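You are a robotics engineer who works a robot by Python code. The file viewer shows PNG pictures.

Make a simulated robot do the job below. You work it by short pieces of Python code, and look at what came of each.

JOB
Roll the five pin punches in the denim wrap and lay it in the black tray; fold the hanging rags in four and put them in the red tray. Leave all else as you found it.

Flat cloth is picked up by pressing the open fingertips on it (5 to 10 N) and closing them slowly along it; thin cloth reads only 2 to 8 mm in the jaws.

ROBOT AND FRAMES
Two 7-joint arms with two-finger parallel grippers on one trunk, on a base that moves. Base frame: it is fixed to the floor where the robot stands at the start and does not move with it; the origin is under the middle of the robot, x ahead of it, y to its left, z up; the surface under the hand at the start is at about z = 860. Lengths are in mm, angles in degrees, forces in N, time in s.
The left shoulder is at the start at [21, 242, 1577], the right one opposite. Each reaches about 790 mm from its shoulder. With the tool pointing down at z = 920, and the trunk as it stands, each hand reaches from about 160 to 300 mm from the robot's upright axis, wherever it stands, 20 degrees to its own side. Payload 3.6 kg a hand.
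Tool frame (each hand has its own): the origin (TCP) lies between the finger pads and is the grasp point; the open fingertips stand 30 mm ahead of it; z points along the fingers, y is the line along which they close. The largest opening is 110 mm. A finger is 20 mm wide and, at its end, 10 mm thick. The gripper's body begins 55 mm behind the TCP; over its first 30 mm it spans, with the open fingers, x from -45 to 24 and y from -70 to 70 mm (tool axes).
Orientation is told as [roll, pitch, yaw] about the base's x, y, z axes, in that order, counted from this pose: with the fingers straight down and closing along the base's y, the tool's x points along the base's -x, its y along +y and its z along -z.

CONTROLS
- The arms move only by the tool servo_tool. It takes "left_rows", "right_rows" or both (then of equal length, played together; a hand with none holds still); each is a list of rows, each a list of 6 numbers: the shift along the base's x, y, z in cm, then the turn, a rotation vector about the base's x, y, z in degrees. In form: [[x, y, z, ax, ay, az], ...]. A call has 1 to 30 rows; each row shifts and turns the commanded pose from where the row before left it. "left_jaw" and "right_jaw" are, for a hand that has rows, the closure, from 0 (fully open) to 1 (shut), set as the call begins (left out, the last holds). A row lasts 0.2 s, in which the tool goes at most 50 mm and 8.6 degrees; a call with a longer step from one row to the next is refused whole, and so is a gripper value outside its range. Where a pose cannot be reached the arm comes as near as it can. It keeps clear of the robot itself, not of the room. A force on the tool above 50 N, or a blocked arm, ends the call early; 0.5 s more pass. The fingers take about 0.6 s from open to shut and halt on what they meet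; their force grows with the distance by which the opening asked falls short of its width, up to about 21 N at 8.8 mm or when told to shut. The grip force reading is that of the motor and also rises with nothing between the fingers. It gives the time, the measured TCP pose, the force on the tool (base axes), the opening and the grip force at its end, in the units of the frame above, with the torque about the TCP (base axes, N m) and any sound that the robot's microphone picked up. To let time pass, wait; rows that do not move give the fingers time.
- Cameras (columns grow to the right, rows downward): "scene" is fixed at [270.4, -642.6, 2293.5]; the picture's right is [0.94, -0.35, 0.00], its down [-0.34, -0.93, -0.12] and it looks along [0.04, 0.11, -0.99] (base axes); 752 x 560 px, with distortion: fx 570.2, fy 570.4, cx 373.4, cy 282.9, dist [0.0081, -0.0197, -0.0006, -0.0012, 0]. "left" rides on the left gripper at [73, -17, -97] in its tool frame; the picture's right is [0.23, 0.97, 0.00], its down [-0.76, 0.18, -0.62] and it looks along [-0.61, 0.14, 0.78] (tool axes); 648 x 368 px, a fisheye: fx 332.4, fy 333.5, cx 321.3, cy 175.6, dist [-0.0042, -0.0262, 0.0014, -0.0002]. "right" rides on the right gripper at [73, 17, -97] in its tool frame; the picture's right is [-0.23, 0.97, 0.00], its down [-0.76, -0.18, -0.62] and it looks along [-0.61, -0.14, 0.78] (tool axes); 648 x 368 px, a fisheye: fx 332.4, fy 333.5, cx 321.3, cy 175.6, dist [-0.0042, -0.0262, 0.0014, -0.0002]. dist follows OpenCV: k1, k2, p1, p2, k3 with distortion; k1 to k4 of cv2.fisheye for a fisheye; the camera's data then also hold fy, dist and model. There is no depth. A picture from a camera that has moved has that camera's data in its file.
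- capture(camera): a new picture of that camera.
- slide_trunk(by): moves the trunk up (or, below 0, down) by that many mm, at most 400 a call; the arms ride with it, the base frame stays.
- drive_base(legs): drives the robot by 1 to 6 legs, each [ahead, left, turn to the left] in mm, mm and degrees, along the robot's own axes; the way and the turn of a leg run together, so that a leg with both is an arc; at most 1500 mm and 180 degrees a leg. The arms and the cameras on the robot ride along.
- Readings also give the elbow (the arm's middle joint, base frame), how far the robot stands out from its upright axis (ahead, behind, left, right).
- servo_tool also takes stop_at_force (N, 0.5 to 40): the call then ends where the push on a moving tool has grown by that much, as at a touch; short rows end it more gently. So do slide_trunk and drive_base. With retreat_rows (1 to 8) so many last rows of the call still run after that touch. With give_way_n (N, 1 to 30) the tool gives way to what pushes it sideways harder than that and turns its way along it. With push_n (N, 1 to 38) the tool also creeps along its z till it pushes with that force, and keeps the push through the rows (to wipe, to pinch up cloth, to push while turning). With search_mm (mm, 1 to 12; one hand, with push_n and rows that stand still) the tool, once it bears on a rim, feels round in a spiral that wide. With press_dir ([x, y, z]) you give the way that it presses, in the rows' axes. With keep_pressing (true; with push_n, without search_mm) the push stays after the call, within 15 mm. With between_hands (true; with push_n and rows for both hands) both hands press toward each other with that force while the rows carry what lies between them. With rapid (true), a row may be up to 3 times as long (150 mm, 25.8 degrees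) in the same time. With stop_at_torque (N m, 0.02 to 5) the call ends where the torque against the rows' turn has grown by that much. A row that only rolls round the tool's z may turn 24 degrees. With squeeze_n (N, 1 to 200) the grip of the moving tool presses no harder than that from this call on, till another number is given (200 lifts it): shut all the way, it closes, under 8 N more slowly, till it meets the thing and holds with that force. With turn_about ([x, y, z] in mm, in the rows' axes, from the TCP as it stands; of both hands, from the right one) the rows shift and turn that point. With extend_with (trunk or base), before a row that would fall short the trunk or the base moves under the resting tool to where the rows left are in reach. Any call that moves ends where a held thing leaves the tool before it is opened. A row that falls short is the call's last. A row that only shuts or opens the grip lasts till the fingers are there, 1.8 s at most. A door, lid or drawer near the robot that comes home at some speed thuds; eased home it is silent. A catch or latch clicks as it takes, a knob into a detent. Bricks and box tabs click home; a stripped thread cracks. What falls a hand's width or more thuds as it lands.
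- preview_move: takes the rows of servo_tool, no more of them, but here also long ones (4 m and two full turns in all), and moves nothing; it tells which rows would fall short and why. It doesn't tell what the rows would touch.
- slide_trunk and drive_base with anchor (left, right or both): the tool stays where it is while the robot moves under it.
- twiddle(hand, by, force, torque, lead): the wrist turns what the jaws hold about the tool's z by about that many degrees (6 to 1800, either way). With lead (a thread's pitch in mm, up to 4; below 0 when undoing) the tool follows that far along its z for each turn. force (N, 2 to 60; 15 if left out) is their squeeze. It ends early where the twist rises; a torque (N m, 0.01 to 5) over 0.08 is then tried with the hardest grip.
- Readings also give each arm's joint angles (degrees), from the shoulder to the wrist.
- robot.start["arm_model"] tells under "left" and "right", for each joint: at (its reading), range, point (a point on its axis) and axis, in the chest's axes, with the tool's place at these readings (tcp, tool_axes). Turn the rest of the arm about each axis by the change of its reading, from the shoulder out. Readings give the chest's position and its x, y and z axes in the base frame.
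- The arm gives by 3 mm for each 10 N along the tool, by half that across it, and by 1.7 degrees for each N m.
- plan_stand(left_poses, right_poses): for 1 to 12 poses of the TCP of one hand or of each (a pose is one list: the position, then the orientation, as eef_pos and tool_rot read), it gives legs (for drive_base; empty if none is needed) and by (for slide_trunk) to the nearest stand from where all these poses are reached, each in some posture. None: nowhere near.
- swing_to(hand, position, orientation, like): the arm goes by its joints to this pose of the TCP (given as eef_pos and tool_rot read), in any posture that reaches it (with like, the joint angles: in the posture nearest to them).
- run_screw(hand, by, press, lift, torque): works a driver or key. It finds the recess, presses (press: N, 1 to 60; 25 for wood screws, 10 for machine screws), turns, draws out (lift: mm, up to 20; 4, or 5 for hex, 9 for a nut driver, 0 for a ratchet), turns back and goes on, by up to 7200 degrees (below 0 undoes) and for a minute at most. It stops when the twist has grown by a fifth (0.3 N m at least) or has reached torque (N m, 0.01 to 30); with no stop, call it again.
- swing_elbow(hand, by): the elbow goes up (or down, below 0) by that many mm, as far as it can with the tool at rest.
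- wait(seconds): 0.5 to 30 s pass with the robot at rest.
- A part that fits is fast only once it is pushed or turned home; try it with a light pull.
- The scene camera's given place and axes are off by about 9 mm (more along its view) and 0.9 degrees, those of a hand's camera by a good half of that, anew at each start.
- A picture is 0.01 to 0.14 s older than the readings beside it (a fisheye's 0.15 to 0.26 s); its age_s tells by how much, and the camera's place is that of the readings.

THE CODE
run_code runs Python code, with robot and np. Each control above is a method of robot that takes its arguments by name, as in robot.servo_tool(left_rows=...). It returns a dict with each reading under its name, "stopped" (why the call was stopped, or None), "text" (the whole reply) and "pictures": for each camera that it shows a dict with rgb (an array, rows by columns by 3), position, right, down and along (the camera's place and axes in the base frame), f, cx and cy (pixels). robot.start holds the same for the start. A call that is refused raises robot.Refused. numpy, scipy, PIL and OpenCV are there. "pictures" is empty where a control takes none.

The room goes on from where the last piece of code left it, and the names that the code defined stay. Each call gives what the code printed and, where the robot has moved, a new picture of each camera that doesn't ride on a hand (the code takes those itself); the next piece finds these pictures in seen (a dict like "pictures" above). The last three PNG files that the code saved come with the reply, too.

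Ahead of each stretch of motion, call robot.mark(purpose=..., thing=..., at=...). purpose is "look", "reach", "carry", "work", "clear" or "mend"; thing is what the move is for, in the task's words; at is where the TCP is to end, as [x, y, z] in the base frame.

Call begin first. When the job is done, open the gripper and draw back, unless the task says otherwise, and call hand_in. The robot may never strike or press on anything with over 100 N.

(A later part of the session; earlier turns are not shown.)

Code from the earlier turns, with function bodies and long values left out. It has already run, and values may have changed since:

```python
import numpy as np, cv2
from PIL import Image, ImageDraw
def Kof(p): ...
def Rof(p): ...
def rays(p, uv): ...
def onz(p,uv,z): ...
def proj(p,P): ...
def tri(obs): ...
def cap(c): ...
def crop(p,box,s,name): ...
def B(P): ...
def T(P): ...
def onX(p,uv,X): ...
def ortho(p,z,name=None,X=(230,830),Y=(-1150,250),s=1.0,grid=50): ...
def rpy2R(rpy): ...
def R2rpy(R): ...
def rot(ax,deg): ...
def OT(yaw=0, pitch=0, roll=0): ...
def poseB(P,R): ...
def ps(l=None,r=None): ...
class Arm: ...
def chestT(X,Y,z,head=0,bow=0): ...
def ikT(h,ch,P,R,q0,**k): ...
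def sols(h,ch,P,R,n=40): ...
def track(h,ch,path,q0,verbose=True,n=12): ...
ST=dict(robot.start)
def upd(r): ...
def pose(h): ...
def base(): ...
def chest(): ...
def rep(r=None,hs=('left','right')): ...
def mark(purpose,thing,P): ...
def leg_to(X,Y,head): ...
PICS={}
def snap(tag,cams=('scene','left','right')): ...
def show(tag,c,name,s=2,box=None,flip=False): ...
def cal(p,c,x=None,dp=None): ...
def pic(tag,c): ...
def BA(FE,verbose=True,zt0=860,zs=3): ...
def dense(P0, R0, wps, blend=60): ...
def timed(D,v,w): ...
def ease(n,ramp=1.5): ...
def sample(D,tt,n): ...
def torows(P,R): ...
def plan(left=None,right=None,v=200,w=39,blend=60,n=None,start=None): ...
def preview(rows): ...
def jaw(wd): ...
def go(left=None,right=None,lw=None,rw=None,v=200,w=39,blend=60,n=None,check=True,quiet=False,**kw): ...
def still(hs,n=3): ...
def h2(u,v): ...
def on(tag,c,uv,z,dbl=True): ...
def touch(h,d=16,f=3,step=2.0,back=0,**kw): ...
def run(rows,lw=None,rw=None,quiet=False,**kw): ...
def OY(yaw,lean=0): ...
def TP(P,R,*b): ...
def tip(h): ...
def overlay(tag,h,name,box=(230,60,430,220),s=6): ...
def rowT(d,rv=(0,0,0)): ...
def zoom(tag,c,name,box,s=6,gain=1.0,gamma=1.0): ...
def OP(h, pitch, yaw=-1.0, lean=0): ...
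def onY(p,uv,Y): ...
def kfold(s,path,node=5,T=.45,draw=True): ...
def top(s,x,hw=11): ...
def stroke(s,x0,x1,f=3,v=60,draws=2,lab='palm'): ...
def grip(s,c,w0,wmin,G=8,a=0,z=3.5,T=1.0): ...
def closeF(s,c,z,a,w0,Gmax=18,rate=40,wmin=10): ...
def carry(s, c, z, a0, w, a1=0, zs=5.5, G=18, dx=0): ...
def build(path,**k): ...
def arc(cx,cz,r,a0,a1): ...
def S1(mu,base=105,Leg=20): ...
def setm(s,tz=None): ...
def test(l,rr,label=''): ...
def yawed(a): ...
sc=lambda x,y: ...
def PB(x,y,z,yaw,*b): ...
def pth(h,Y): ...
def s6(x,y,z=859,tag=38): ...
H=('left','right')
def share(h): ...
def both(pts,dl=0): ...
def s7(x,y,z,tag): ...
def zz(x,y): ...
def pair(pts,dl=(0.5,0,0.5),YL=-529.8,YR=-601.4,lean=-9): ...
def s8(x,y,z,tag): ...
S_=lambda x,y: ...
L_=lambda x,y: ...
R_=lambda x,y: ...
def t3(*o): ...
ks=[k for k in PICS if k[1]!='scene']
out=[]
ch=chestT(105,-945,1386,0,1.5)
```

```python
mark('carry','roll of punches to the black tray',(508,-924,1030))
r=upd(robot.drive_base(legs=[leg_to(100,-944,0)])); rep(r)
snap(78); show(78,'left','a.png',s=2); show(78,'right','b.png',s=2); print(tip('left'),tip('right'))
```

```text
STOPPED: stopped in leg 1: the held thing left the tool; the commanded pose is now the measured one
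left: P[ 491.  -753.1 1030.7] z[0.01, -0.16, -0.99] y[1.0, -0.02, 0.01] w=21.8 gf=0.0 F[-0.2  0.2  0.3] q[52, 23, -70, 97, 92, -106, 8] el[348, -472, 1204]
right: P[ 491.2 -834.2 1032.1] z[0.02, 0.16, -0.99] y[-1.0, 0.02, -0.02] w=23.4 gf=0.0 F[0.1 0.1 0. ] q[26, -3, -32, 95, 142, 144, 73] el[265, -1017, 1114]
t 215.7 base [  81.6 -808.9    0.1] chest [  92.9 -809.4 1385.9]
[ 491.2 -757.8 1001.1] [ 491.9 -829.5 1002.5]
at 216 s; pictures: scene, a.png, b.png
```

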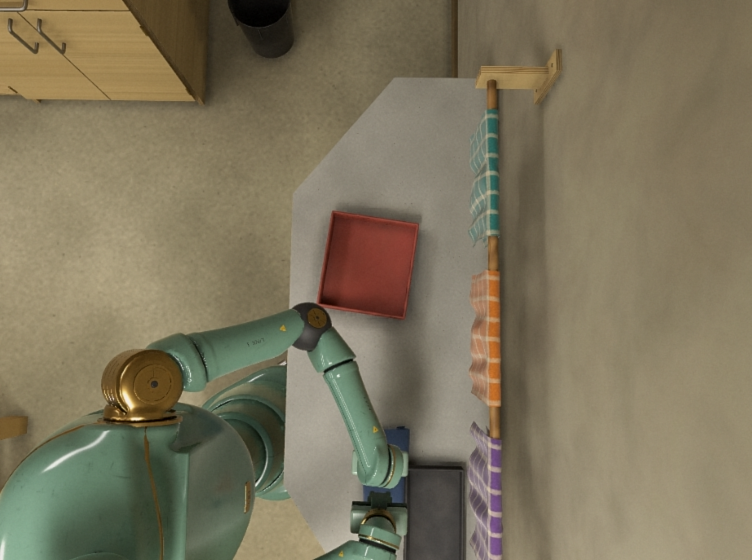

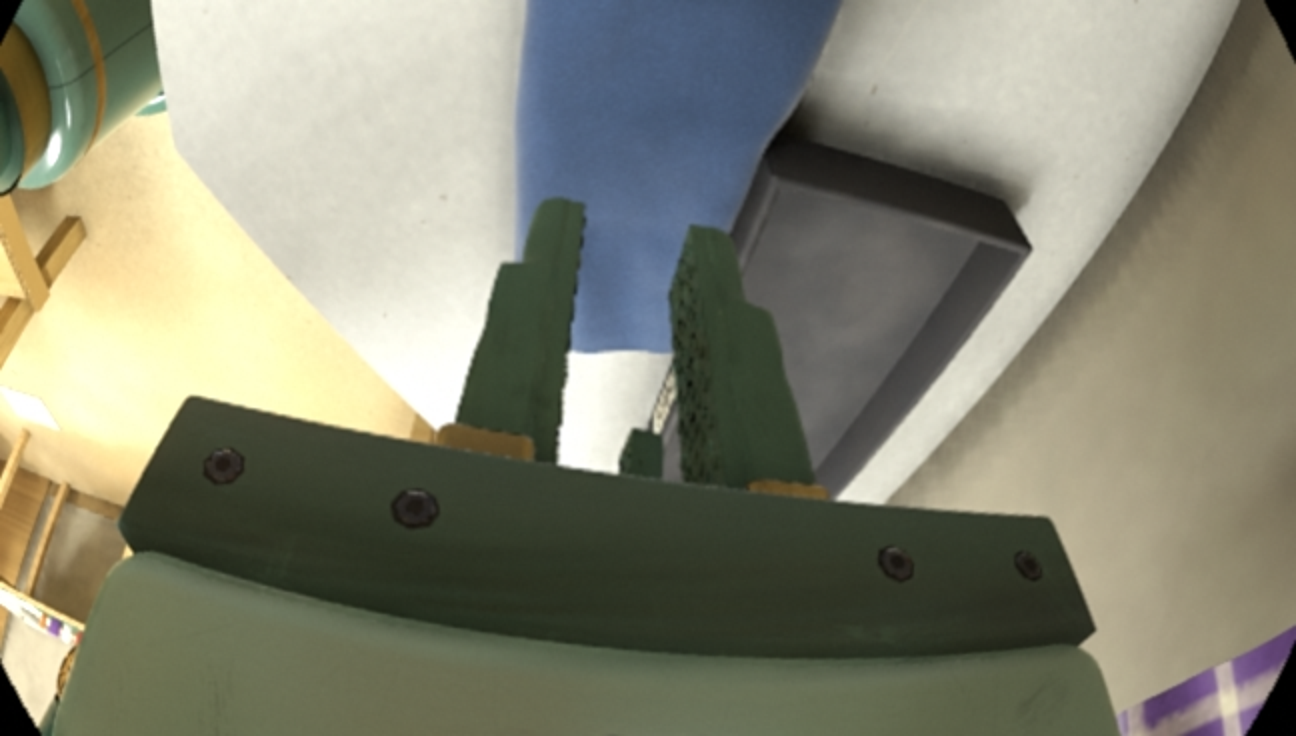

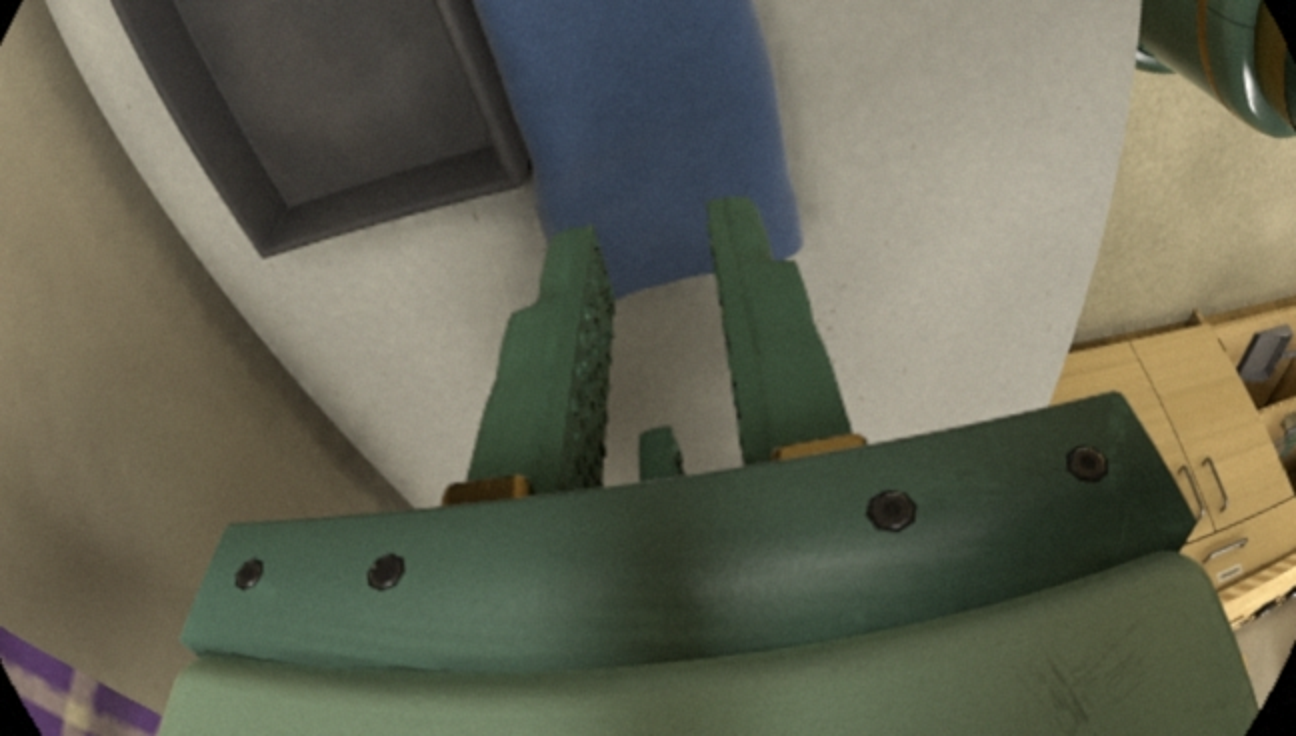

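```python
print(r['text'][:1500])
zoom(78,'scene','a.png',(330,400,490,560),6,gain=1.6)
zoom(77,'scene','b.png',(330,400,490,560),6,gain=1.6)
print('rear L',on(78,'left',[(527,5),(518,150),(520,250)],866).round(0).tolist())
print('front L',on(78,'left',[(840,5),(800,100),(765,150),(732,228)],870).round(0).tolist())
print('right end',on(78,'left',[(575,351),(668,352)],866).round(0).tolist())
print('rear R',on(78,'right',[(752,5),(785,150),(801,245)],866).round(0).tolist(),'left end',on(78,'right',[(615,298),(712,272)],866).round(0).tolist())
print('tray',on(78,'right',[(530,180),(263,257)],892).round(0).tolist(),on(78,'left',[(770,172),(1030,248)],892).round(0).tolist())
```

```text
t: 215.7
left_eef_pos: [188.5, -879.0, 1030.7]
left_tool_rot: [0.5, -9.1, -112.0]
left_force: [-0.1, 0.3, 0.3]
left_torque: [-0.04, 0.0, 0.01]
left_gripper_width: 21.8
left_finger_force: 0.0
left_joint angles: [52.1, 22.9, -69.6, 97.2, 91.8, -106.5, 8.5]
left_elbow: [155.8, -565.0, 1204.0]
right_eef_pos: [159.6, -954.8, 1032.1]
right_tool_rot: [-1.2, -9.0, 68.3]
right_force: [0.1, 0.1, 0.0]
right_torque: [-0.01, 0.0, 0.02]
right_gripper_width: 23.4
right_finger_force: 0.0
right_joint angles: [26.3, -3.4, -31.9, 94.8, 141.6, 143.6, 72.9]
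right_elbow: [-116.9, -1044.9, 1113.8]
trunk travel left (down, up): [-499.0, 264.0]
robot x, y, heading: [-213.7, -784.4, -20.9]
stands out: [470.0, 310.0, 410.0, 300.0]
chest position: [-203.3, -788.9, 1385.9]
chest axes: [[0.9339, -0.3563, -0.0284], [0.3564, 0.9343, -0.0006], [0.0267, -0.0095, 0.9996]]
heard: thud, thud, thud
stopped in leg 1: the held thing left the tool; the commanded pose is now the measured one
rear L [[446.0, -758.0, 866.0], [449.0, -826.0, 866.0], [456.0, -884.0, 866.0]]
front L [[563.0, -728.0, 870.0], [561.0, -773.0, 870.0], [555.0, -801.0, 870.0], [553.0, -845.0, 870.0]]
right end [[493.0, -952.0, 866.0], [545.0, -941.0, 866.0]]
rear R [[450.0, -835.0, 866.0], [446.0, -766.0, 866.0], [444.0, -711.0, 866.0]] left end [[541.0, -699.0, 866.0], [490.0, -704.0, 866.0]]
tray [[550.0, -793.0, 892.0], [691.0, -794.0, 892.0]] [[553.0, -798.0, 892.0], [691.0, -800.0, 892.0]]
at 216 s; pictures: a.png, b.png
```

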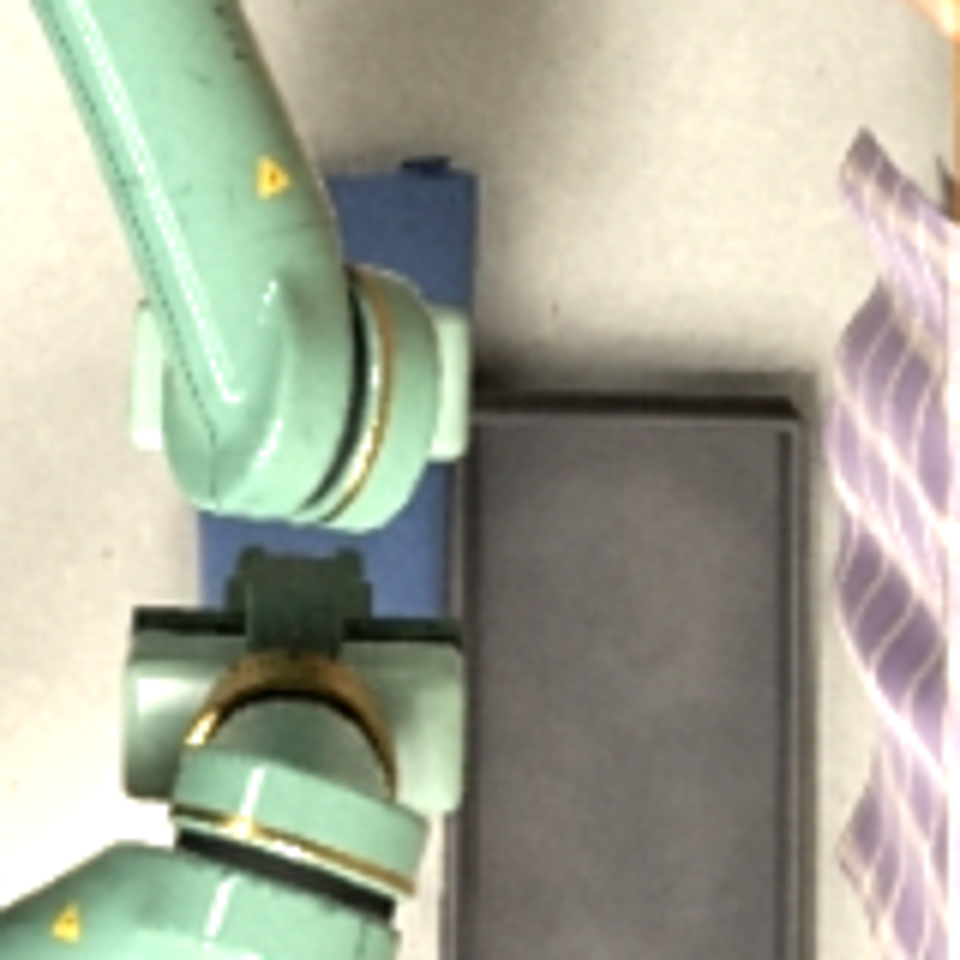

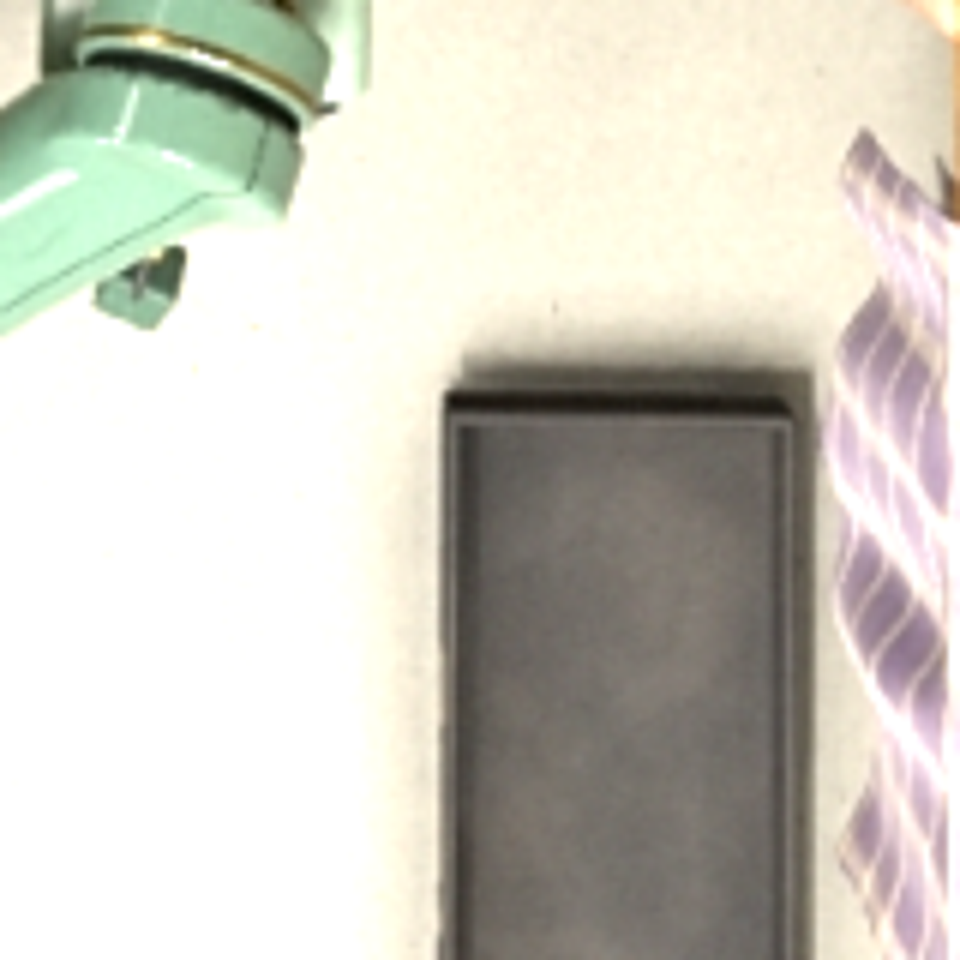

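```python
mark('look','roll of punches after its fall',(500,-630,900))
WL=[TP((495,-700,960),OP('left',0,lean=-28)),TP((500,-655,876),OP('left',0,lean=-42))]
WR=[TP((492,-920,970),OP('right',0,lean=-24)),TP((490,-975,885),OP('right',0,lean=-36))]
rows=plan(left=WL,right=WR,v=160); print(preview(rows))
```

```text
every row is in reach
at 216 s; pictures: scene
```

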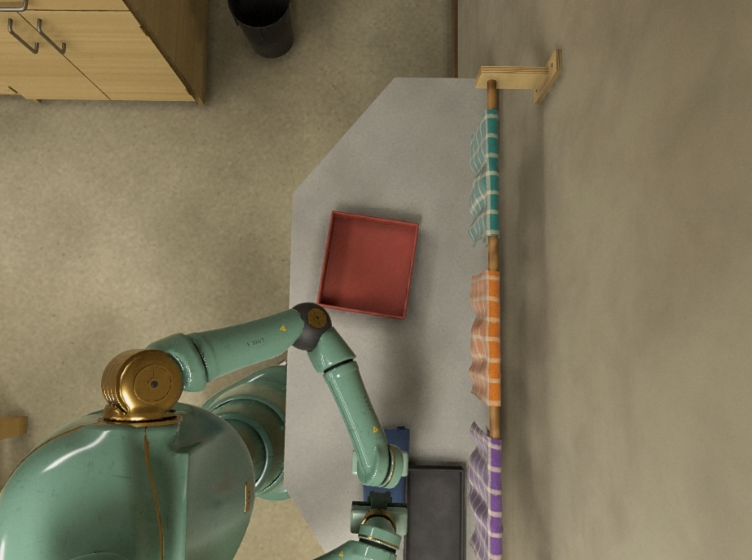

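```python
r=run(rows,lw=108,rw=72)
snap(79); show(79,'left','a.png',s=2); show(79,'right','b.png',s=2); zoom(79,'scene','c.png',(330,400,490,560),6,gain=1.6)
```

```text
left: P[ 500.7 -635.2  898.7] z[-0.01, -0.67, -0.75] y[1.0, -0.02, -0.0] w=108.2 gf=0.0 F[-1.   0.1  1.1] q[28, 33, -46, 70, 108, -72, -65] el[250, -417, 1148]
right: P[ 489.2 -992.7  909.7] z[0.01, 0.59, -0.81] y[-1.0, 0.02, 0.0] w=72.3 gf=0.0 F[0.3 0.  0.2] q[15, -8, 21, 80, 158, 126, 31] el[212, -1016, 1090]
t 218.3 base [  81.6 -808.9    0.1] chest [  92.7 -810.1 1385.5]
at 218 s; pictures: scene, a.png, b.png, c.png
```

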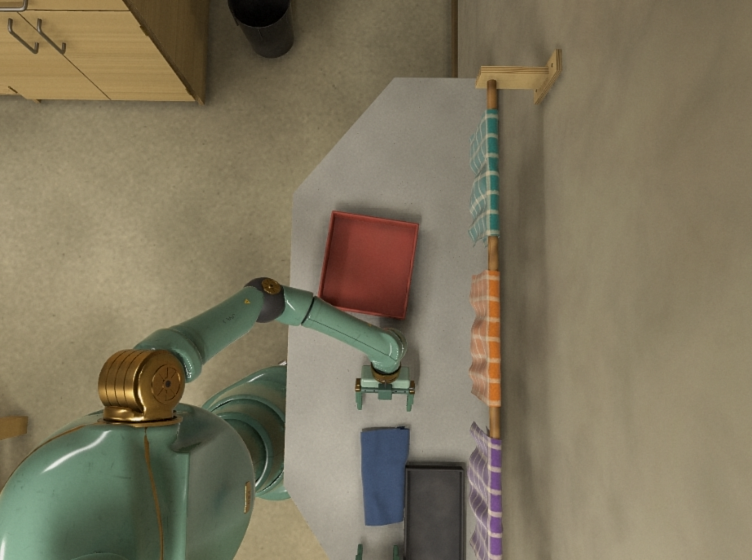

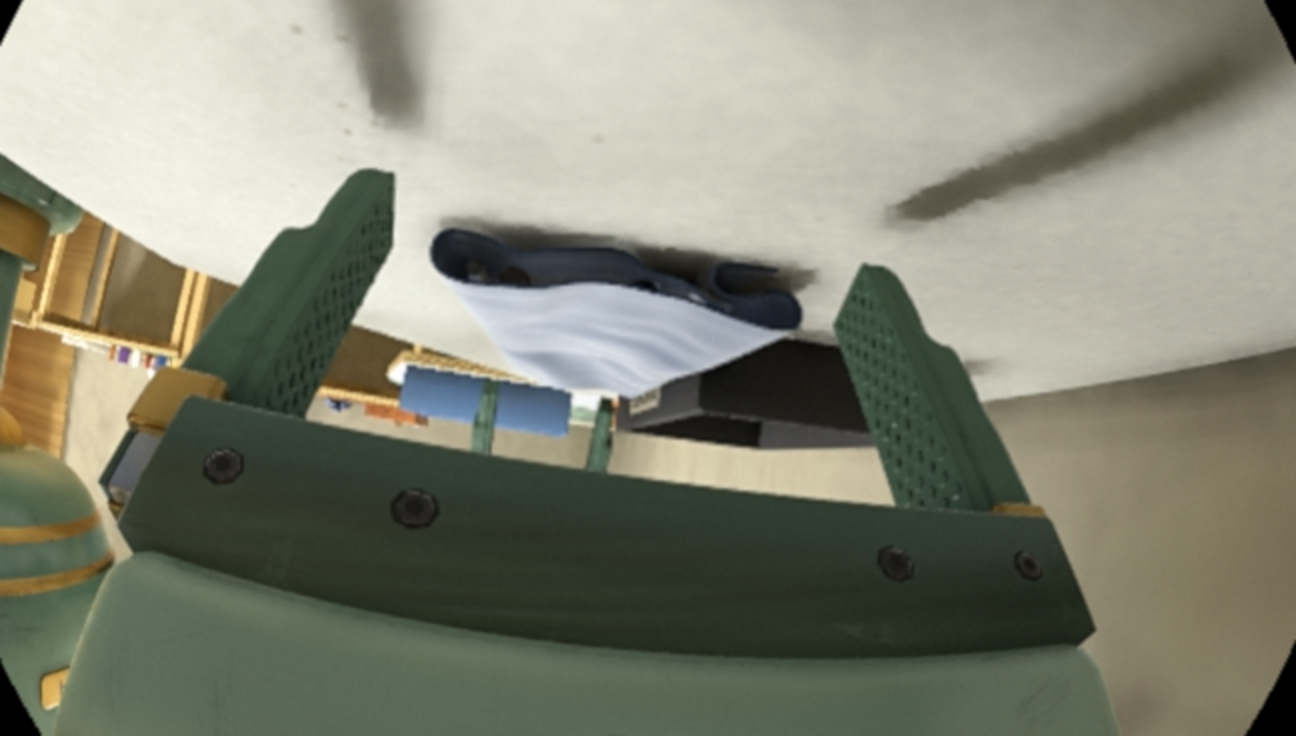

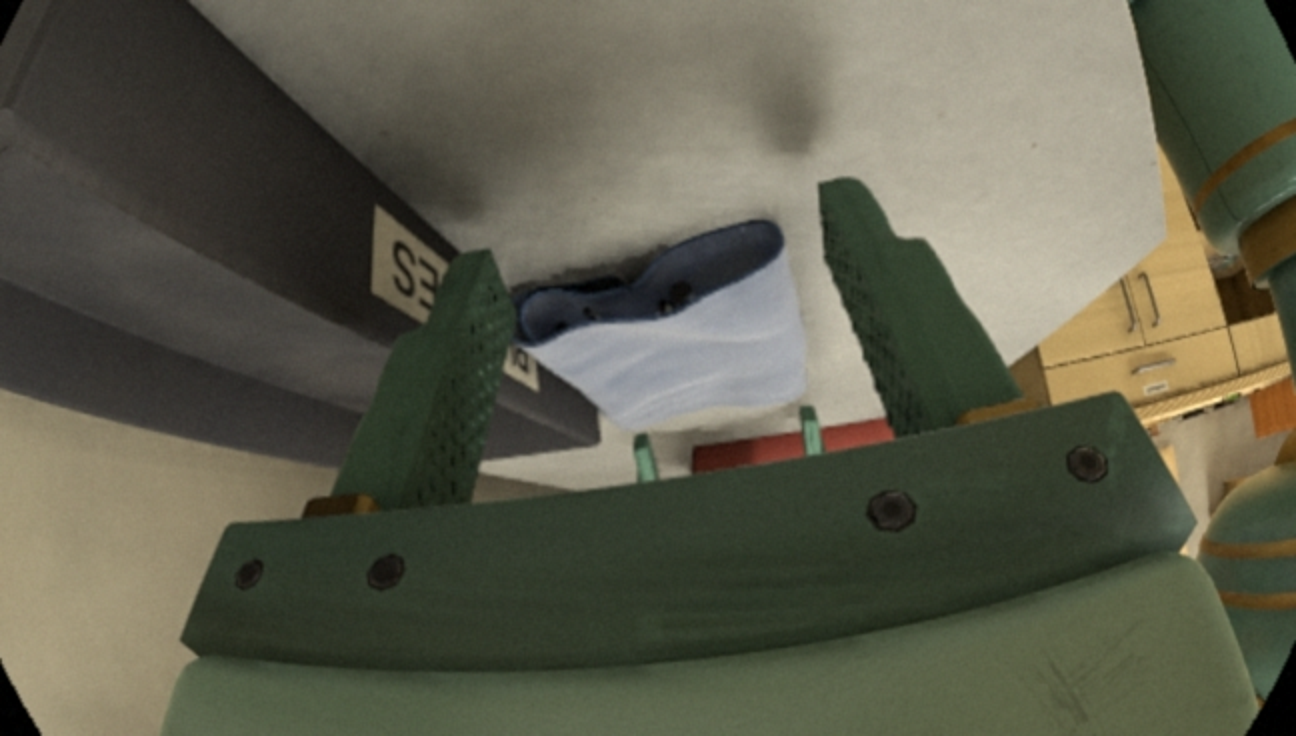

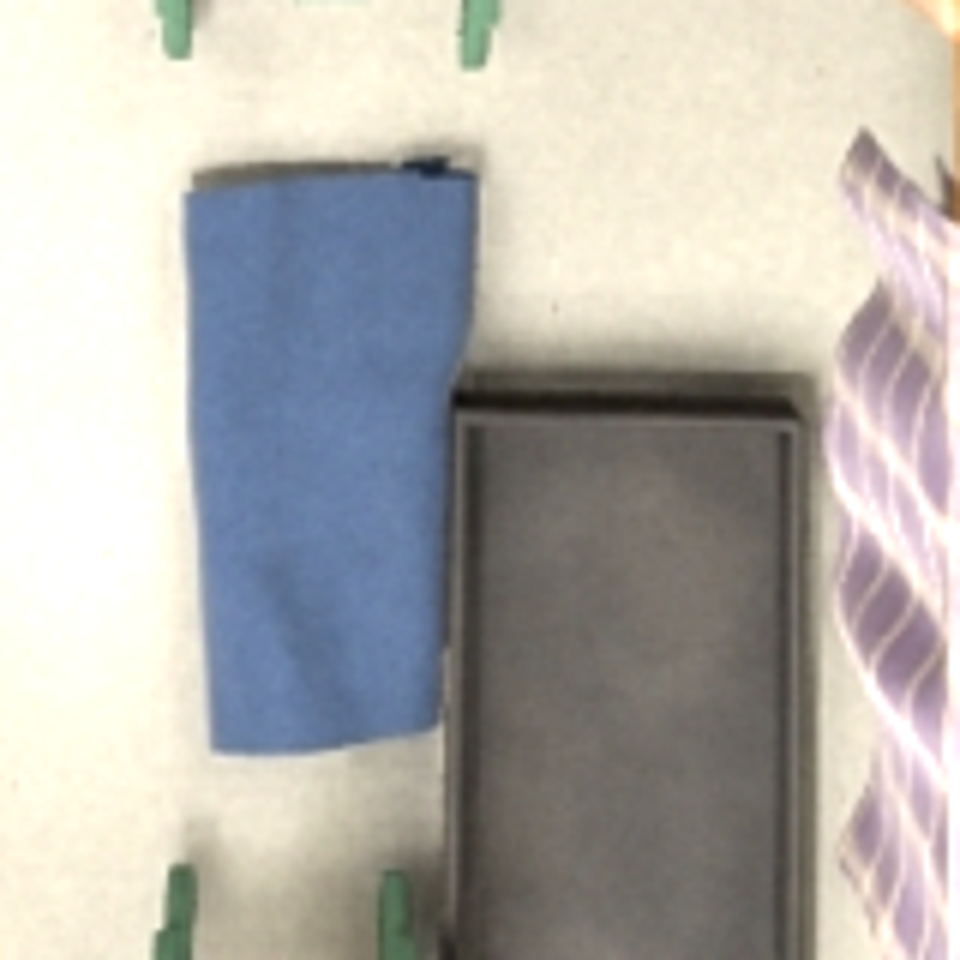

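```python
def zoomr(tag,c,name,box,s,gain,gamma,rot180=True):
    a=PICS[tag,c]['rgb'].astype(float)/255; a=np.clip(a*gain,0,1)**gamma
    im=Image.fromarray((a*255).astype(np.uint8)).crop(box); im=im.resize((int(im.width*s),int(im.height*s)),Image.LANCZOS)
    if rot180: im=im.transpose(Image.FLIP_TOP_BOTTOM)
    im.save(name)
zoomr(79,'left','a.png',(205,100,415,190),6.5,3.0,0.7)
zoomr(79,'right','b.png',(245,100,405,190),8.5,3.0,0.7)
print(T(np.array(pic(79,'left')['position'])),T(np.array(pic(79,'right')['position'])))
```

```text
[ 489.6 -514.8  926.7] [  473.8 -1109.2   944.9]
at 218 s; pictures: a.png, b.png
```

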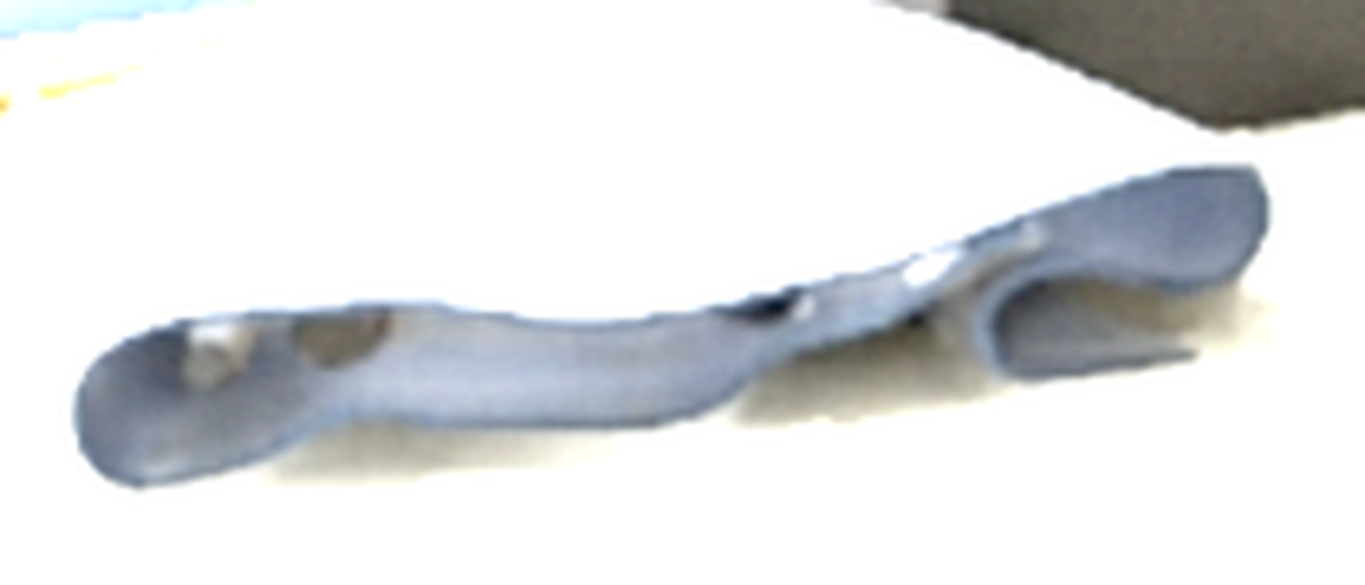

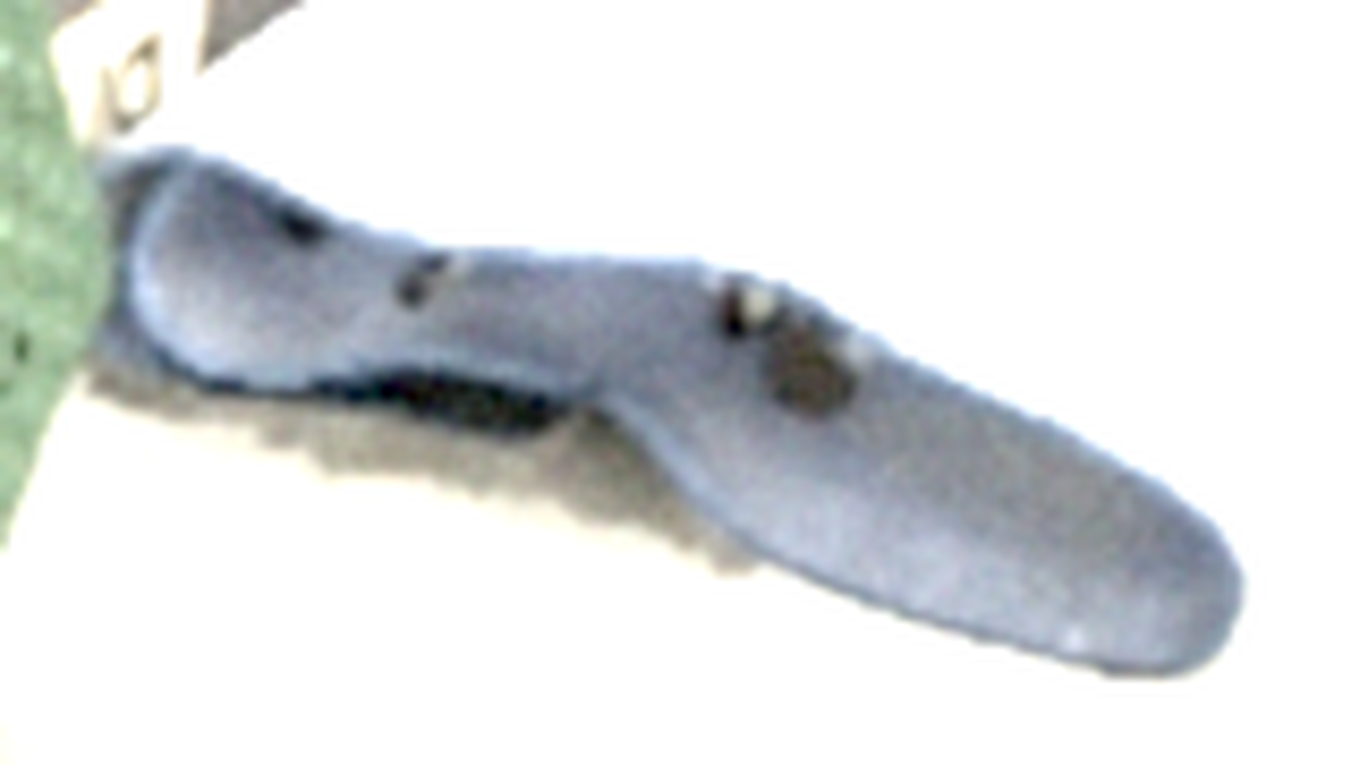

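```python
LA=lambda x,y:(205+x/6.5-0.5,190-y/6.5-0.5)
RB_=lambda x,y:(245+x/8.5-0.5,190-y/8.5-0.5)
pl,pr=pic(79,'left'),pic(79,'right')
for z in (866,871):
    print(z,'L rods',[T(onz(pl,LA(*p),z)[0])[:2].round(0).tolist() for p in [(215,355),(335,340),(775,312),(930,268),(1020,240)]])
    print(z,'R rods',[T(onz(pr,RB_(*p),z)[0])[:2].round(0).tolist() for p in [(300,225),(415,290),(735,312),(810,375)]])
print('L outline',[onY(pl,[LA(*p)],-708)[0][[0,2]].round(0).tolist() for p in [(80,410),(145,487),(330,420),(660,425),(760,365),(900,315),(1040,240),(985,320),(1010,378),(1193,355),(1080,268),(1200,288),(1268,205),(1230,168),(800,290),(560,318),(400,303),(200,320)]])
print('R outline',[onY(pr,[RB_(*p)],-932)[0][[0,2]].round(0).tolist() for p in [(135,270),(260,385),(420,355),(600,390),(750,540),(1170,672),(1240,590),(1000,400),(700,268),(400,245),(185,155),(530,432)]])
def s9(x,y,z,tag): return T(onz(pic(tag,'scene'),(330+x/6-0.5,400+y/6-0.5),z)[0])[:2].round(0).tolist()
print('scene',[s9(*p,870,79) for p in [(187,192),(190,400),(212,750),(330,750),(438,722),(452,400),(474,330),(474,175)]])
print('tray',[s9(*p,892,79) for p in [(455,412),(802,412),(447,940),(808,940)]])
```

```text
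866 L rods [[455.0, -753.0], [469.0, -751.0], [516.0, -730.0], [534.0, -736.0], [546.0, -741.0]]
866 R rods [[540.0, -889.0], [527.0, -899.0], [502.0, -890.0], [494.0, -901.0]]
871 L rods [[458.0, -733.0], [471.0, -731.0], [514.0, -713.0], [531.0, -718.0], [541.0, -722.0]]
871 R rods [[536.0, -903.0], [523.0, -913.0], [500.0, -904.0], [492.0, -914.0]]
L outline [[448.0, 874.0], [452.0, 866.0], [471.0, 870.0], [501.0, 863.0], [511.0, 867.0], [525.0, 870.0], [540.0, 874.0], [533.0, 868.0], [535.0, 861.0], [554.0, 860.0], [543.0, 871.0], [555.0, 867.0], [563.0, 873.0], [560.0, 878.0], [516.0, 874.0], [494.0, 875.0], [479.0, 879.0], [461.0, 881.0]]
R outline [[539.0, 876.0], [529.0, 869.0], [517.0, 874.0], [505.0, 874.0], [493.0, 865.0], [463.0, 861.0], [459.0, 868.0], [478.0, 879.0], [499.0, 884.0], [520.0, 881.0], [536.0, 885.0], [509.0, 870.0]]
scene [[443.0, -712.0], [446.0, -794.0], [457.0, -930.0], [504.0, -929.0], [547.0, -918.0], [551.0, -793.0], [560.0, -765.0], [560.0, -704.0]]
tray [[552.0, -793.0], [689.0, -791.0], [550.0, -994.0], [691.0, -992.0]]
at 218 s; pictures: none, as the robot has not moved
```

```python
RL0=OP('left',0,lean=-9); RR0=OP('right',0.7,lean=-9)
mark('mend','denim wrap: draw the top layer back',(529,-815,908))
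r=go(left=[TP((510,-690,915),OP('left',0,lean=-28)),TP((528,-770,912),RL0),TP((529,-776,884),RL0)],
     right=[TP((495,-940,925),OP('right',0,lean=-25)),TP((526,-858,915),RR0),TP((528,-852,886),RR0)],lw=8,rw=8,v=170,blend=25)
r=run(still(H,4),push_n=2.5)
print(tip('left'),tip('right'))
snap(80); show(80,'left','a.png',s=2); show(80,'right','b.png',s=2)
```

```text
left: P[ 529.9 -771.3  913.5] z[-0.0, -0.15, -0.99] y[1.0, -0.02, 0.0] w=7.6 gf=0.1 F[0.2 0.1 0.2] q[46, 10, -69, 66, 76, -88, -16] el[336, -537, 1169]
right: P[ 528.3 -856.5  915.2] z[-0.01, 0.15, -0.99] y[-1.0, 0.02, 0.01] w=7.6 gf=0.1 F[ 0.4 -0.1  0.1] q[25, -10, -18, 68, 150, 110, 76] el[258, -986, 1117]
t 220.2 base [  81.6 -808.9    0.1] chest [  92.5 -810.2 1386.3]
left: P[ 529.9 -771.3  909.5] z[-0.0, -0.16, -0.99] y[1.0, -0.02, 0.0] w=7.6 gf=0.0 F[-0.2  0.2  0.2] q[46, 10, -69, 65, 76, -87, -17] el[336, -539, 1168]
right: P[ 528.5 -855.9  911.8] z[-0.01, 0.15, -0.99] y[-1.0, 0.02, 0.01] w=7.6 gf=0.1 F[-0.2 -0.2  0.3] q[25, -11, -17, 67, 151, 109, 76] el[258, -985, 1117]
t 221.3 base [  81.6 -808.9    0.1] chest [  92.6 -810.1 1386.3]
[ 529.9 -776.   879.9] [ 528.4 -851.3  882.2]
at 221 s; pictures: scene, a.png, b.png
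```

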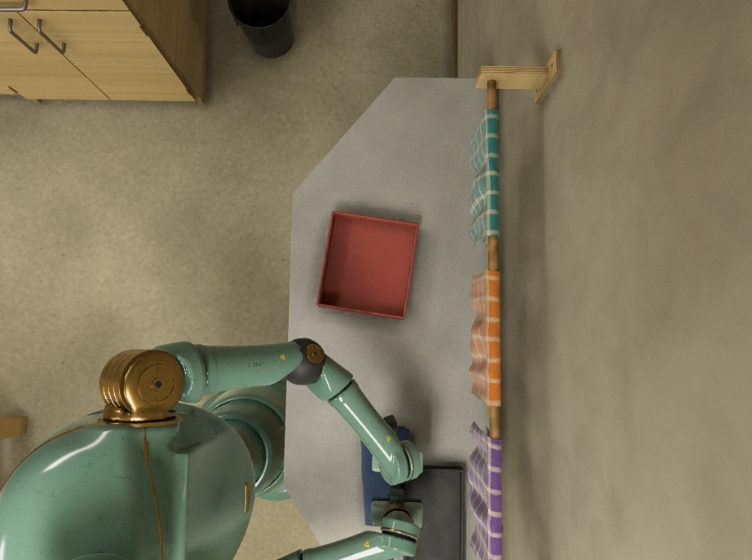

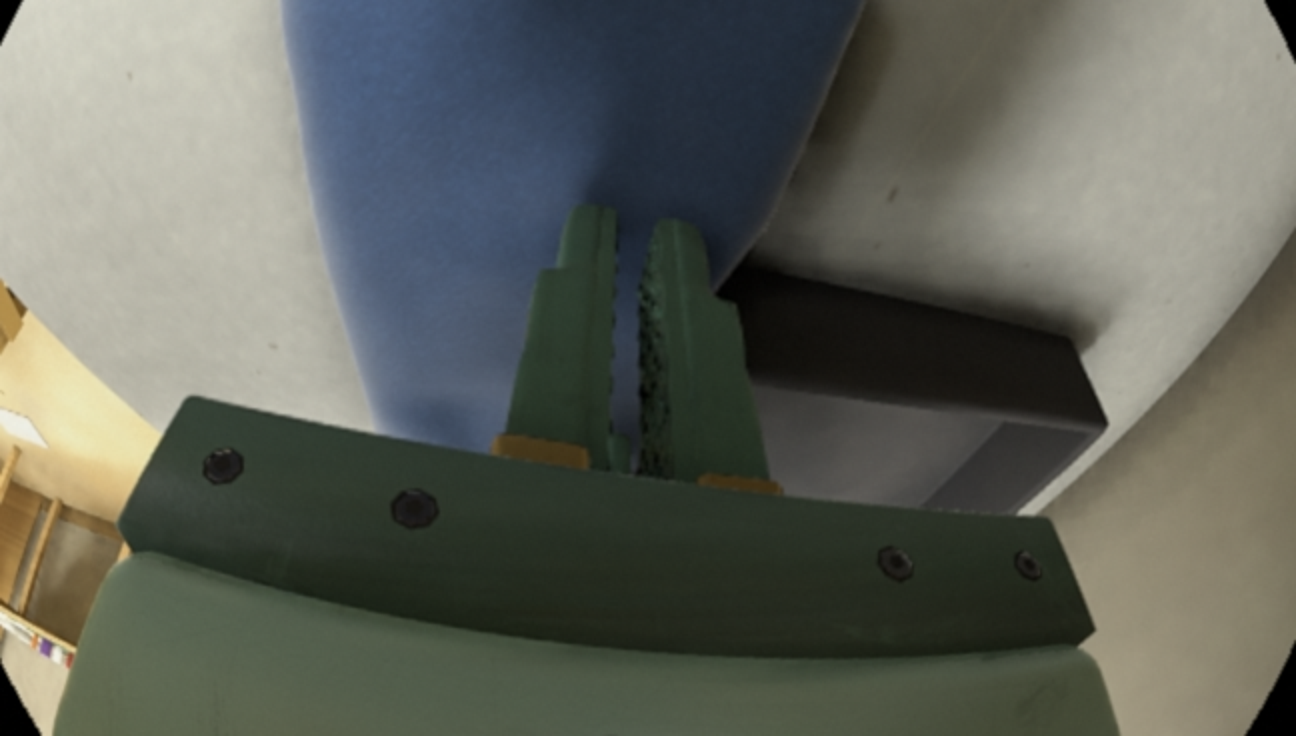

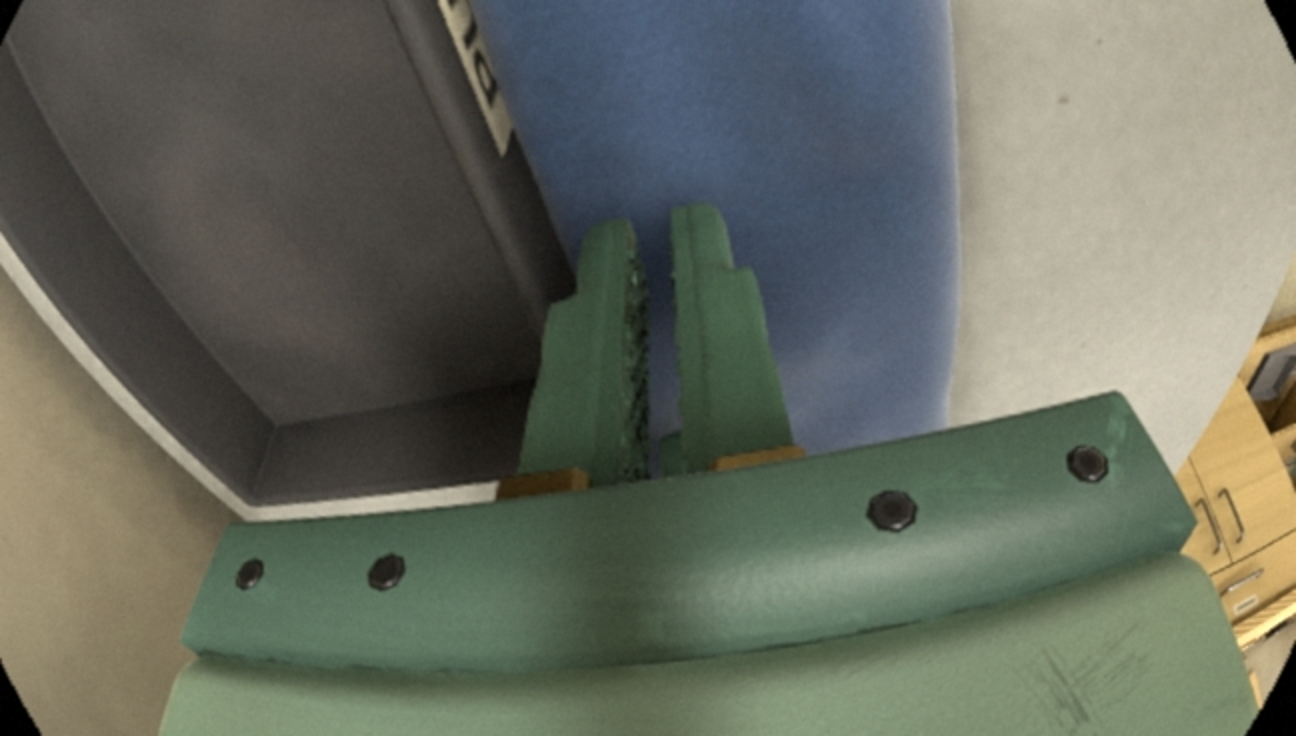

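```python
mark('mend','denim wrap: draw the top layer back',(484,-815,905))
r=run({'left':[rowT((0,0,-2)),rowT((0,0,-1))]+[[0]*6]*2,'right':[rowT((0,0,-2.5)),rowT((0,0,-2))]+[[0]*6]*2},push_n=2.5)
print(tip('left'),tip('right'))
r=run({h:[rowT((-3,0,0))]+[rowT((-6,0,0))]*7+[[0]*6] for h in H},push_n=2.5)
print(tip('left'),tip('right'))
snap(81); show(81,'left','a.png',s=2); show(81,'right','b.png',s=2); zoom(81,'scene','c.png',(330,400,490,560),6,gain=1.6)
```

```text
left: P[ 529.  -772.2  906.1] z[0.0, -0.16, -0.99] y[1.0, -0.02, 0.01] w=7.6 gf=0.1 F[ 0.4 -0.   2.6] q[45, 10, -69, 65, 76, -86, -18] el[334, -541, 1167]
right: P[ 528.3 -855.4  904.6] z[-0.01, 0.15, -0.99] y[-1.0, 0.02, 0.01] w=7.6 gf=0.1 F[-0.2 -0.2  2. ] q[25, -11, -16, 66, 151, 107, 76] el[258, -983, 1117]
t 222.4 base [  81.6 -808.9    0.1] chest [  92.3 -810.2 1386.4]
[ 529.  -776.9  876.5] [ 528.2 -850.7  875. ]
NOTE ['the right upper arm leant on something, up to 33 N', 'stops so far: 1', "stopped in row 7 (right hand): the arm was blocked (upper arm on the robot's body); the commanded pose is now the measured one"]
STOPPED: stopped in row 7 (right hand): the arm was blocked (upper arm on the robot's body); the commanded pose is now the measured one
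left: P[ 503.2 -771.4  903.5] z[-0.0, -0.16, -0.99] y[1.0, -0.02, 0.0] w=7.6 gf=0.1 F[ 0.2 -0.   0. ] q[43, 13, -70, 72, 74, -88, -13] el[323, -525, 1159]
right: P[ 503.6 -856.1  904. ] z[-0.0, 0.15, -0.99] y[-1.0, 0.02, 0.01] w=7.6 gf=0.0 F[-0.   0.1  0. ] q[20, -10, -18, 73, 149, 110, 76] el[233, -987, 1104]
t 224.2 base [  81.6 -808.9    0.1] chest [  92.5 -810.2 1386.3]
[ 503.2 -776.1  873.9] [ 503.5 -851.5  874.4]
at 224 s; pictures: scene, a.png, b.png, c.png
```

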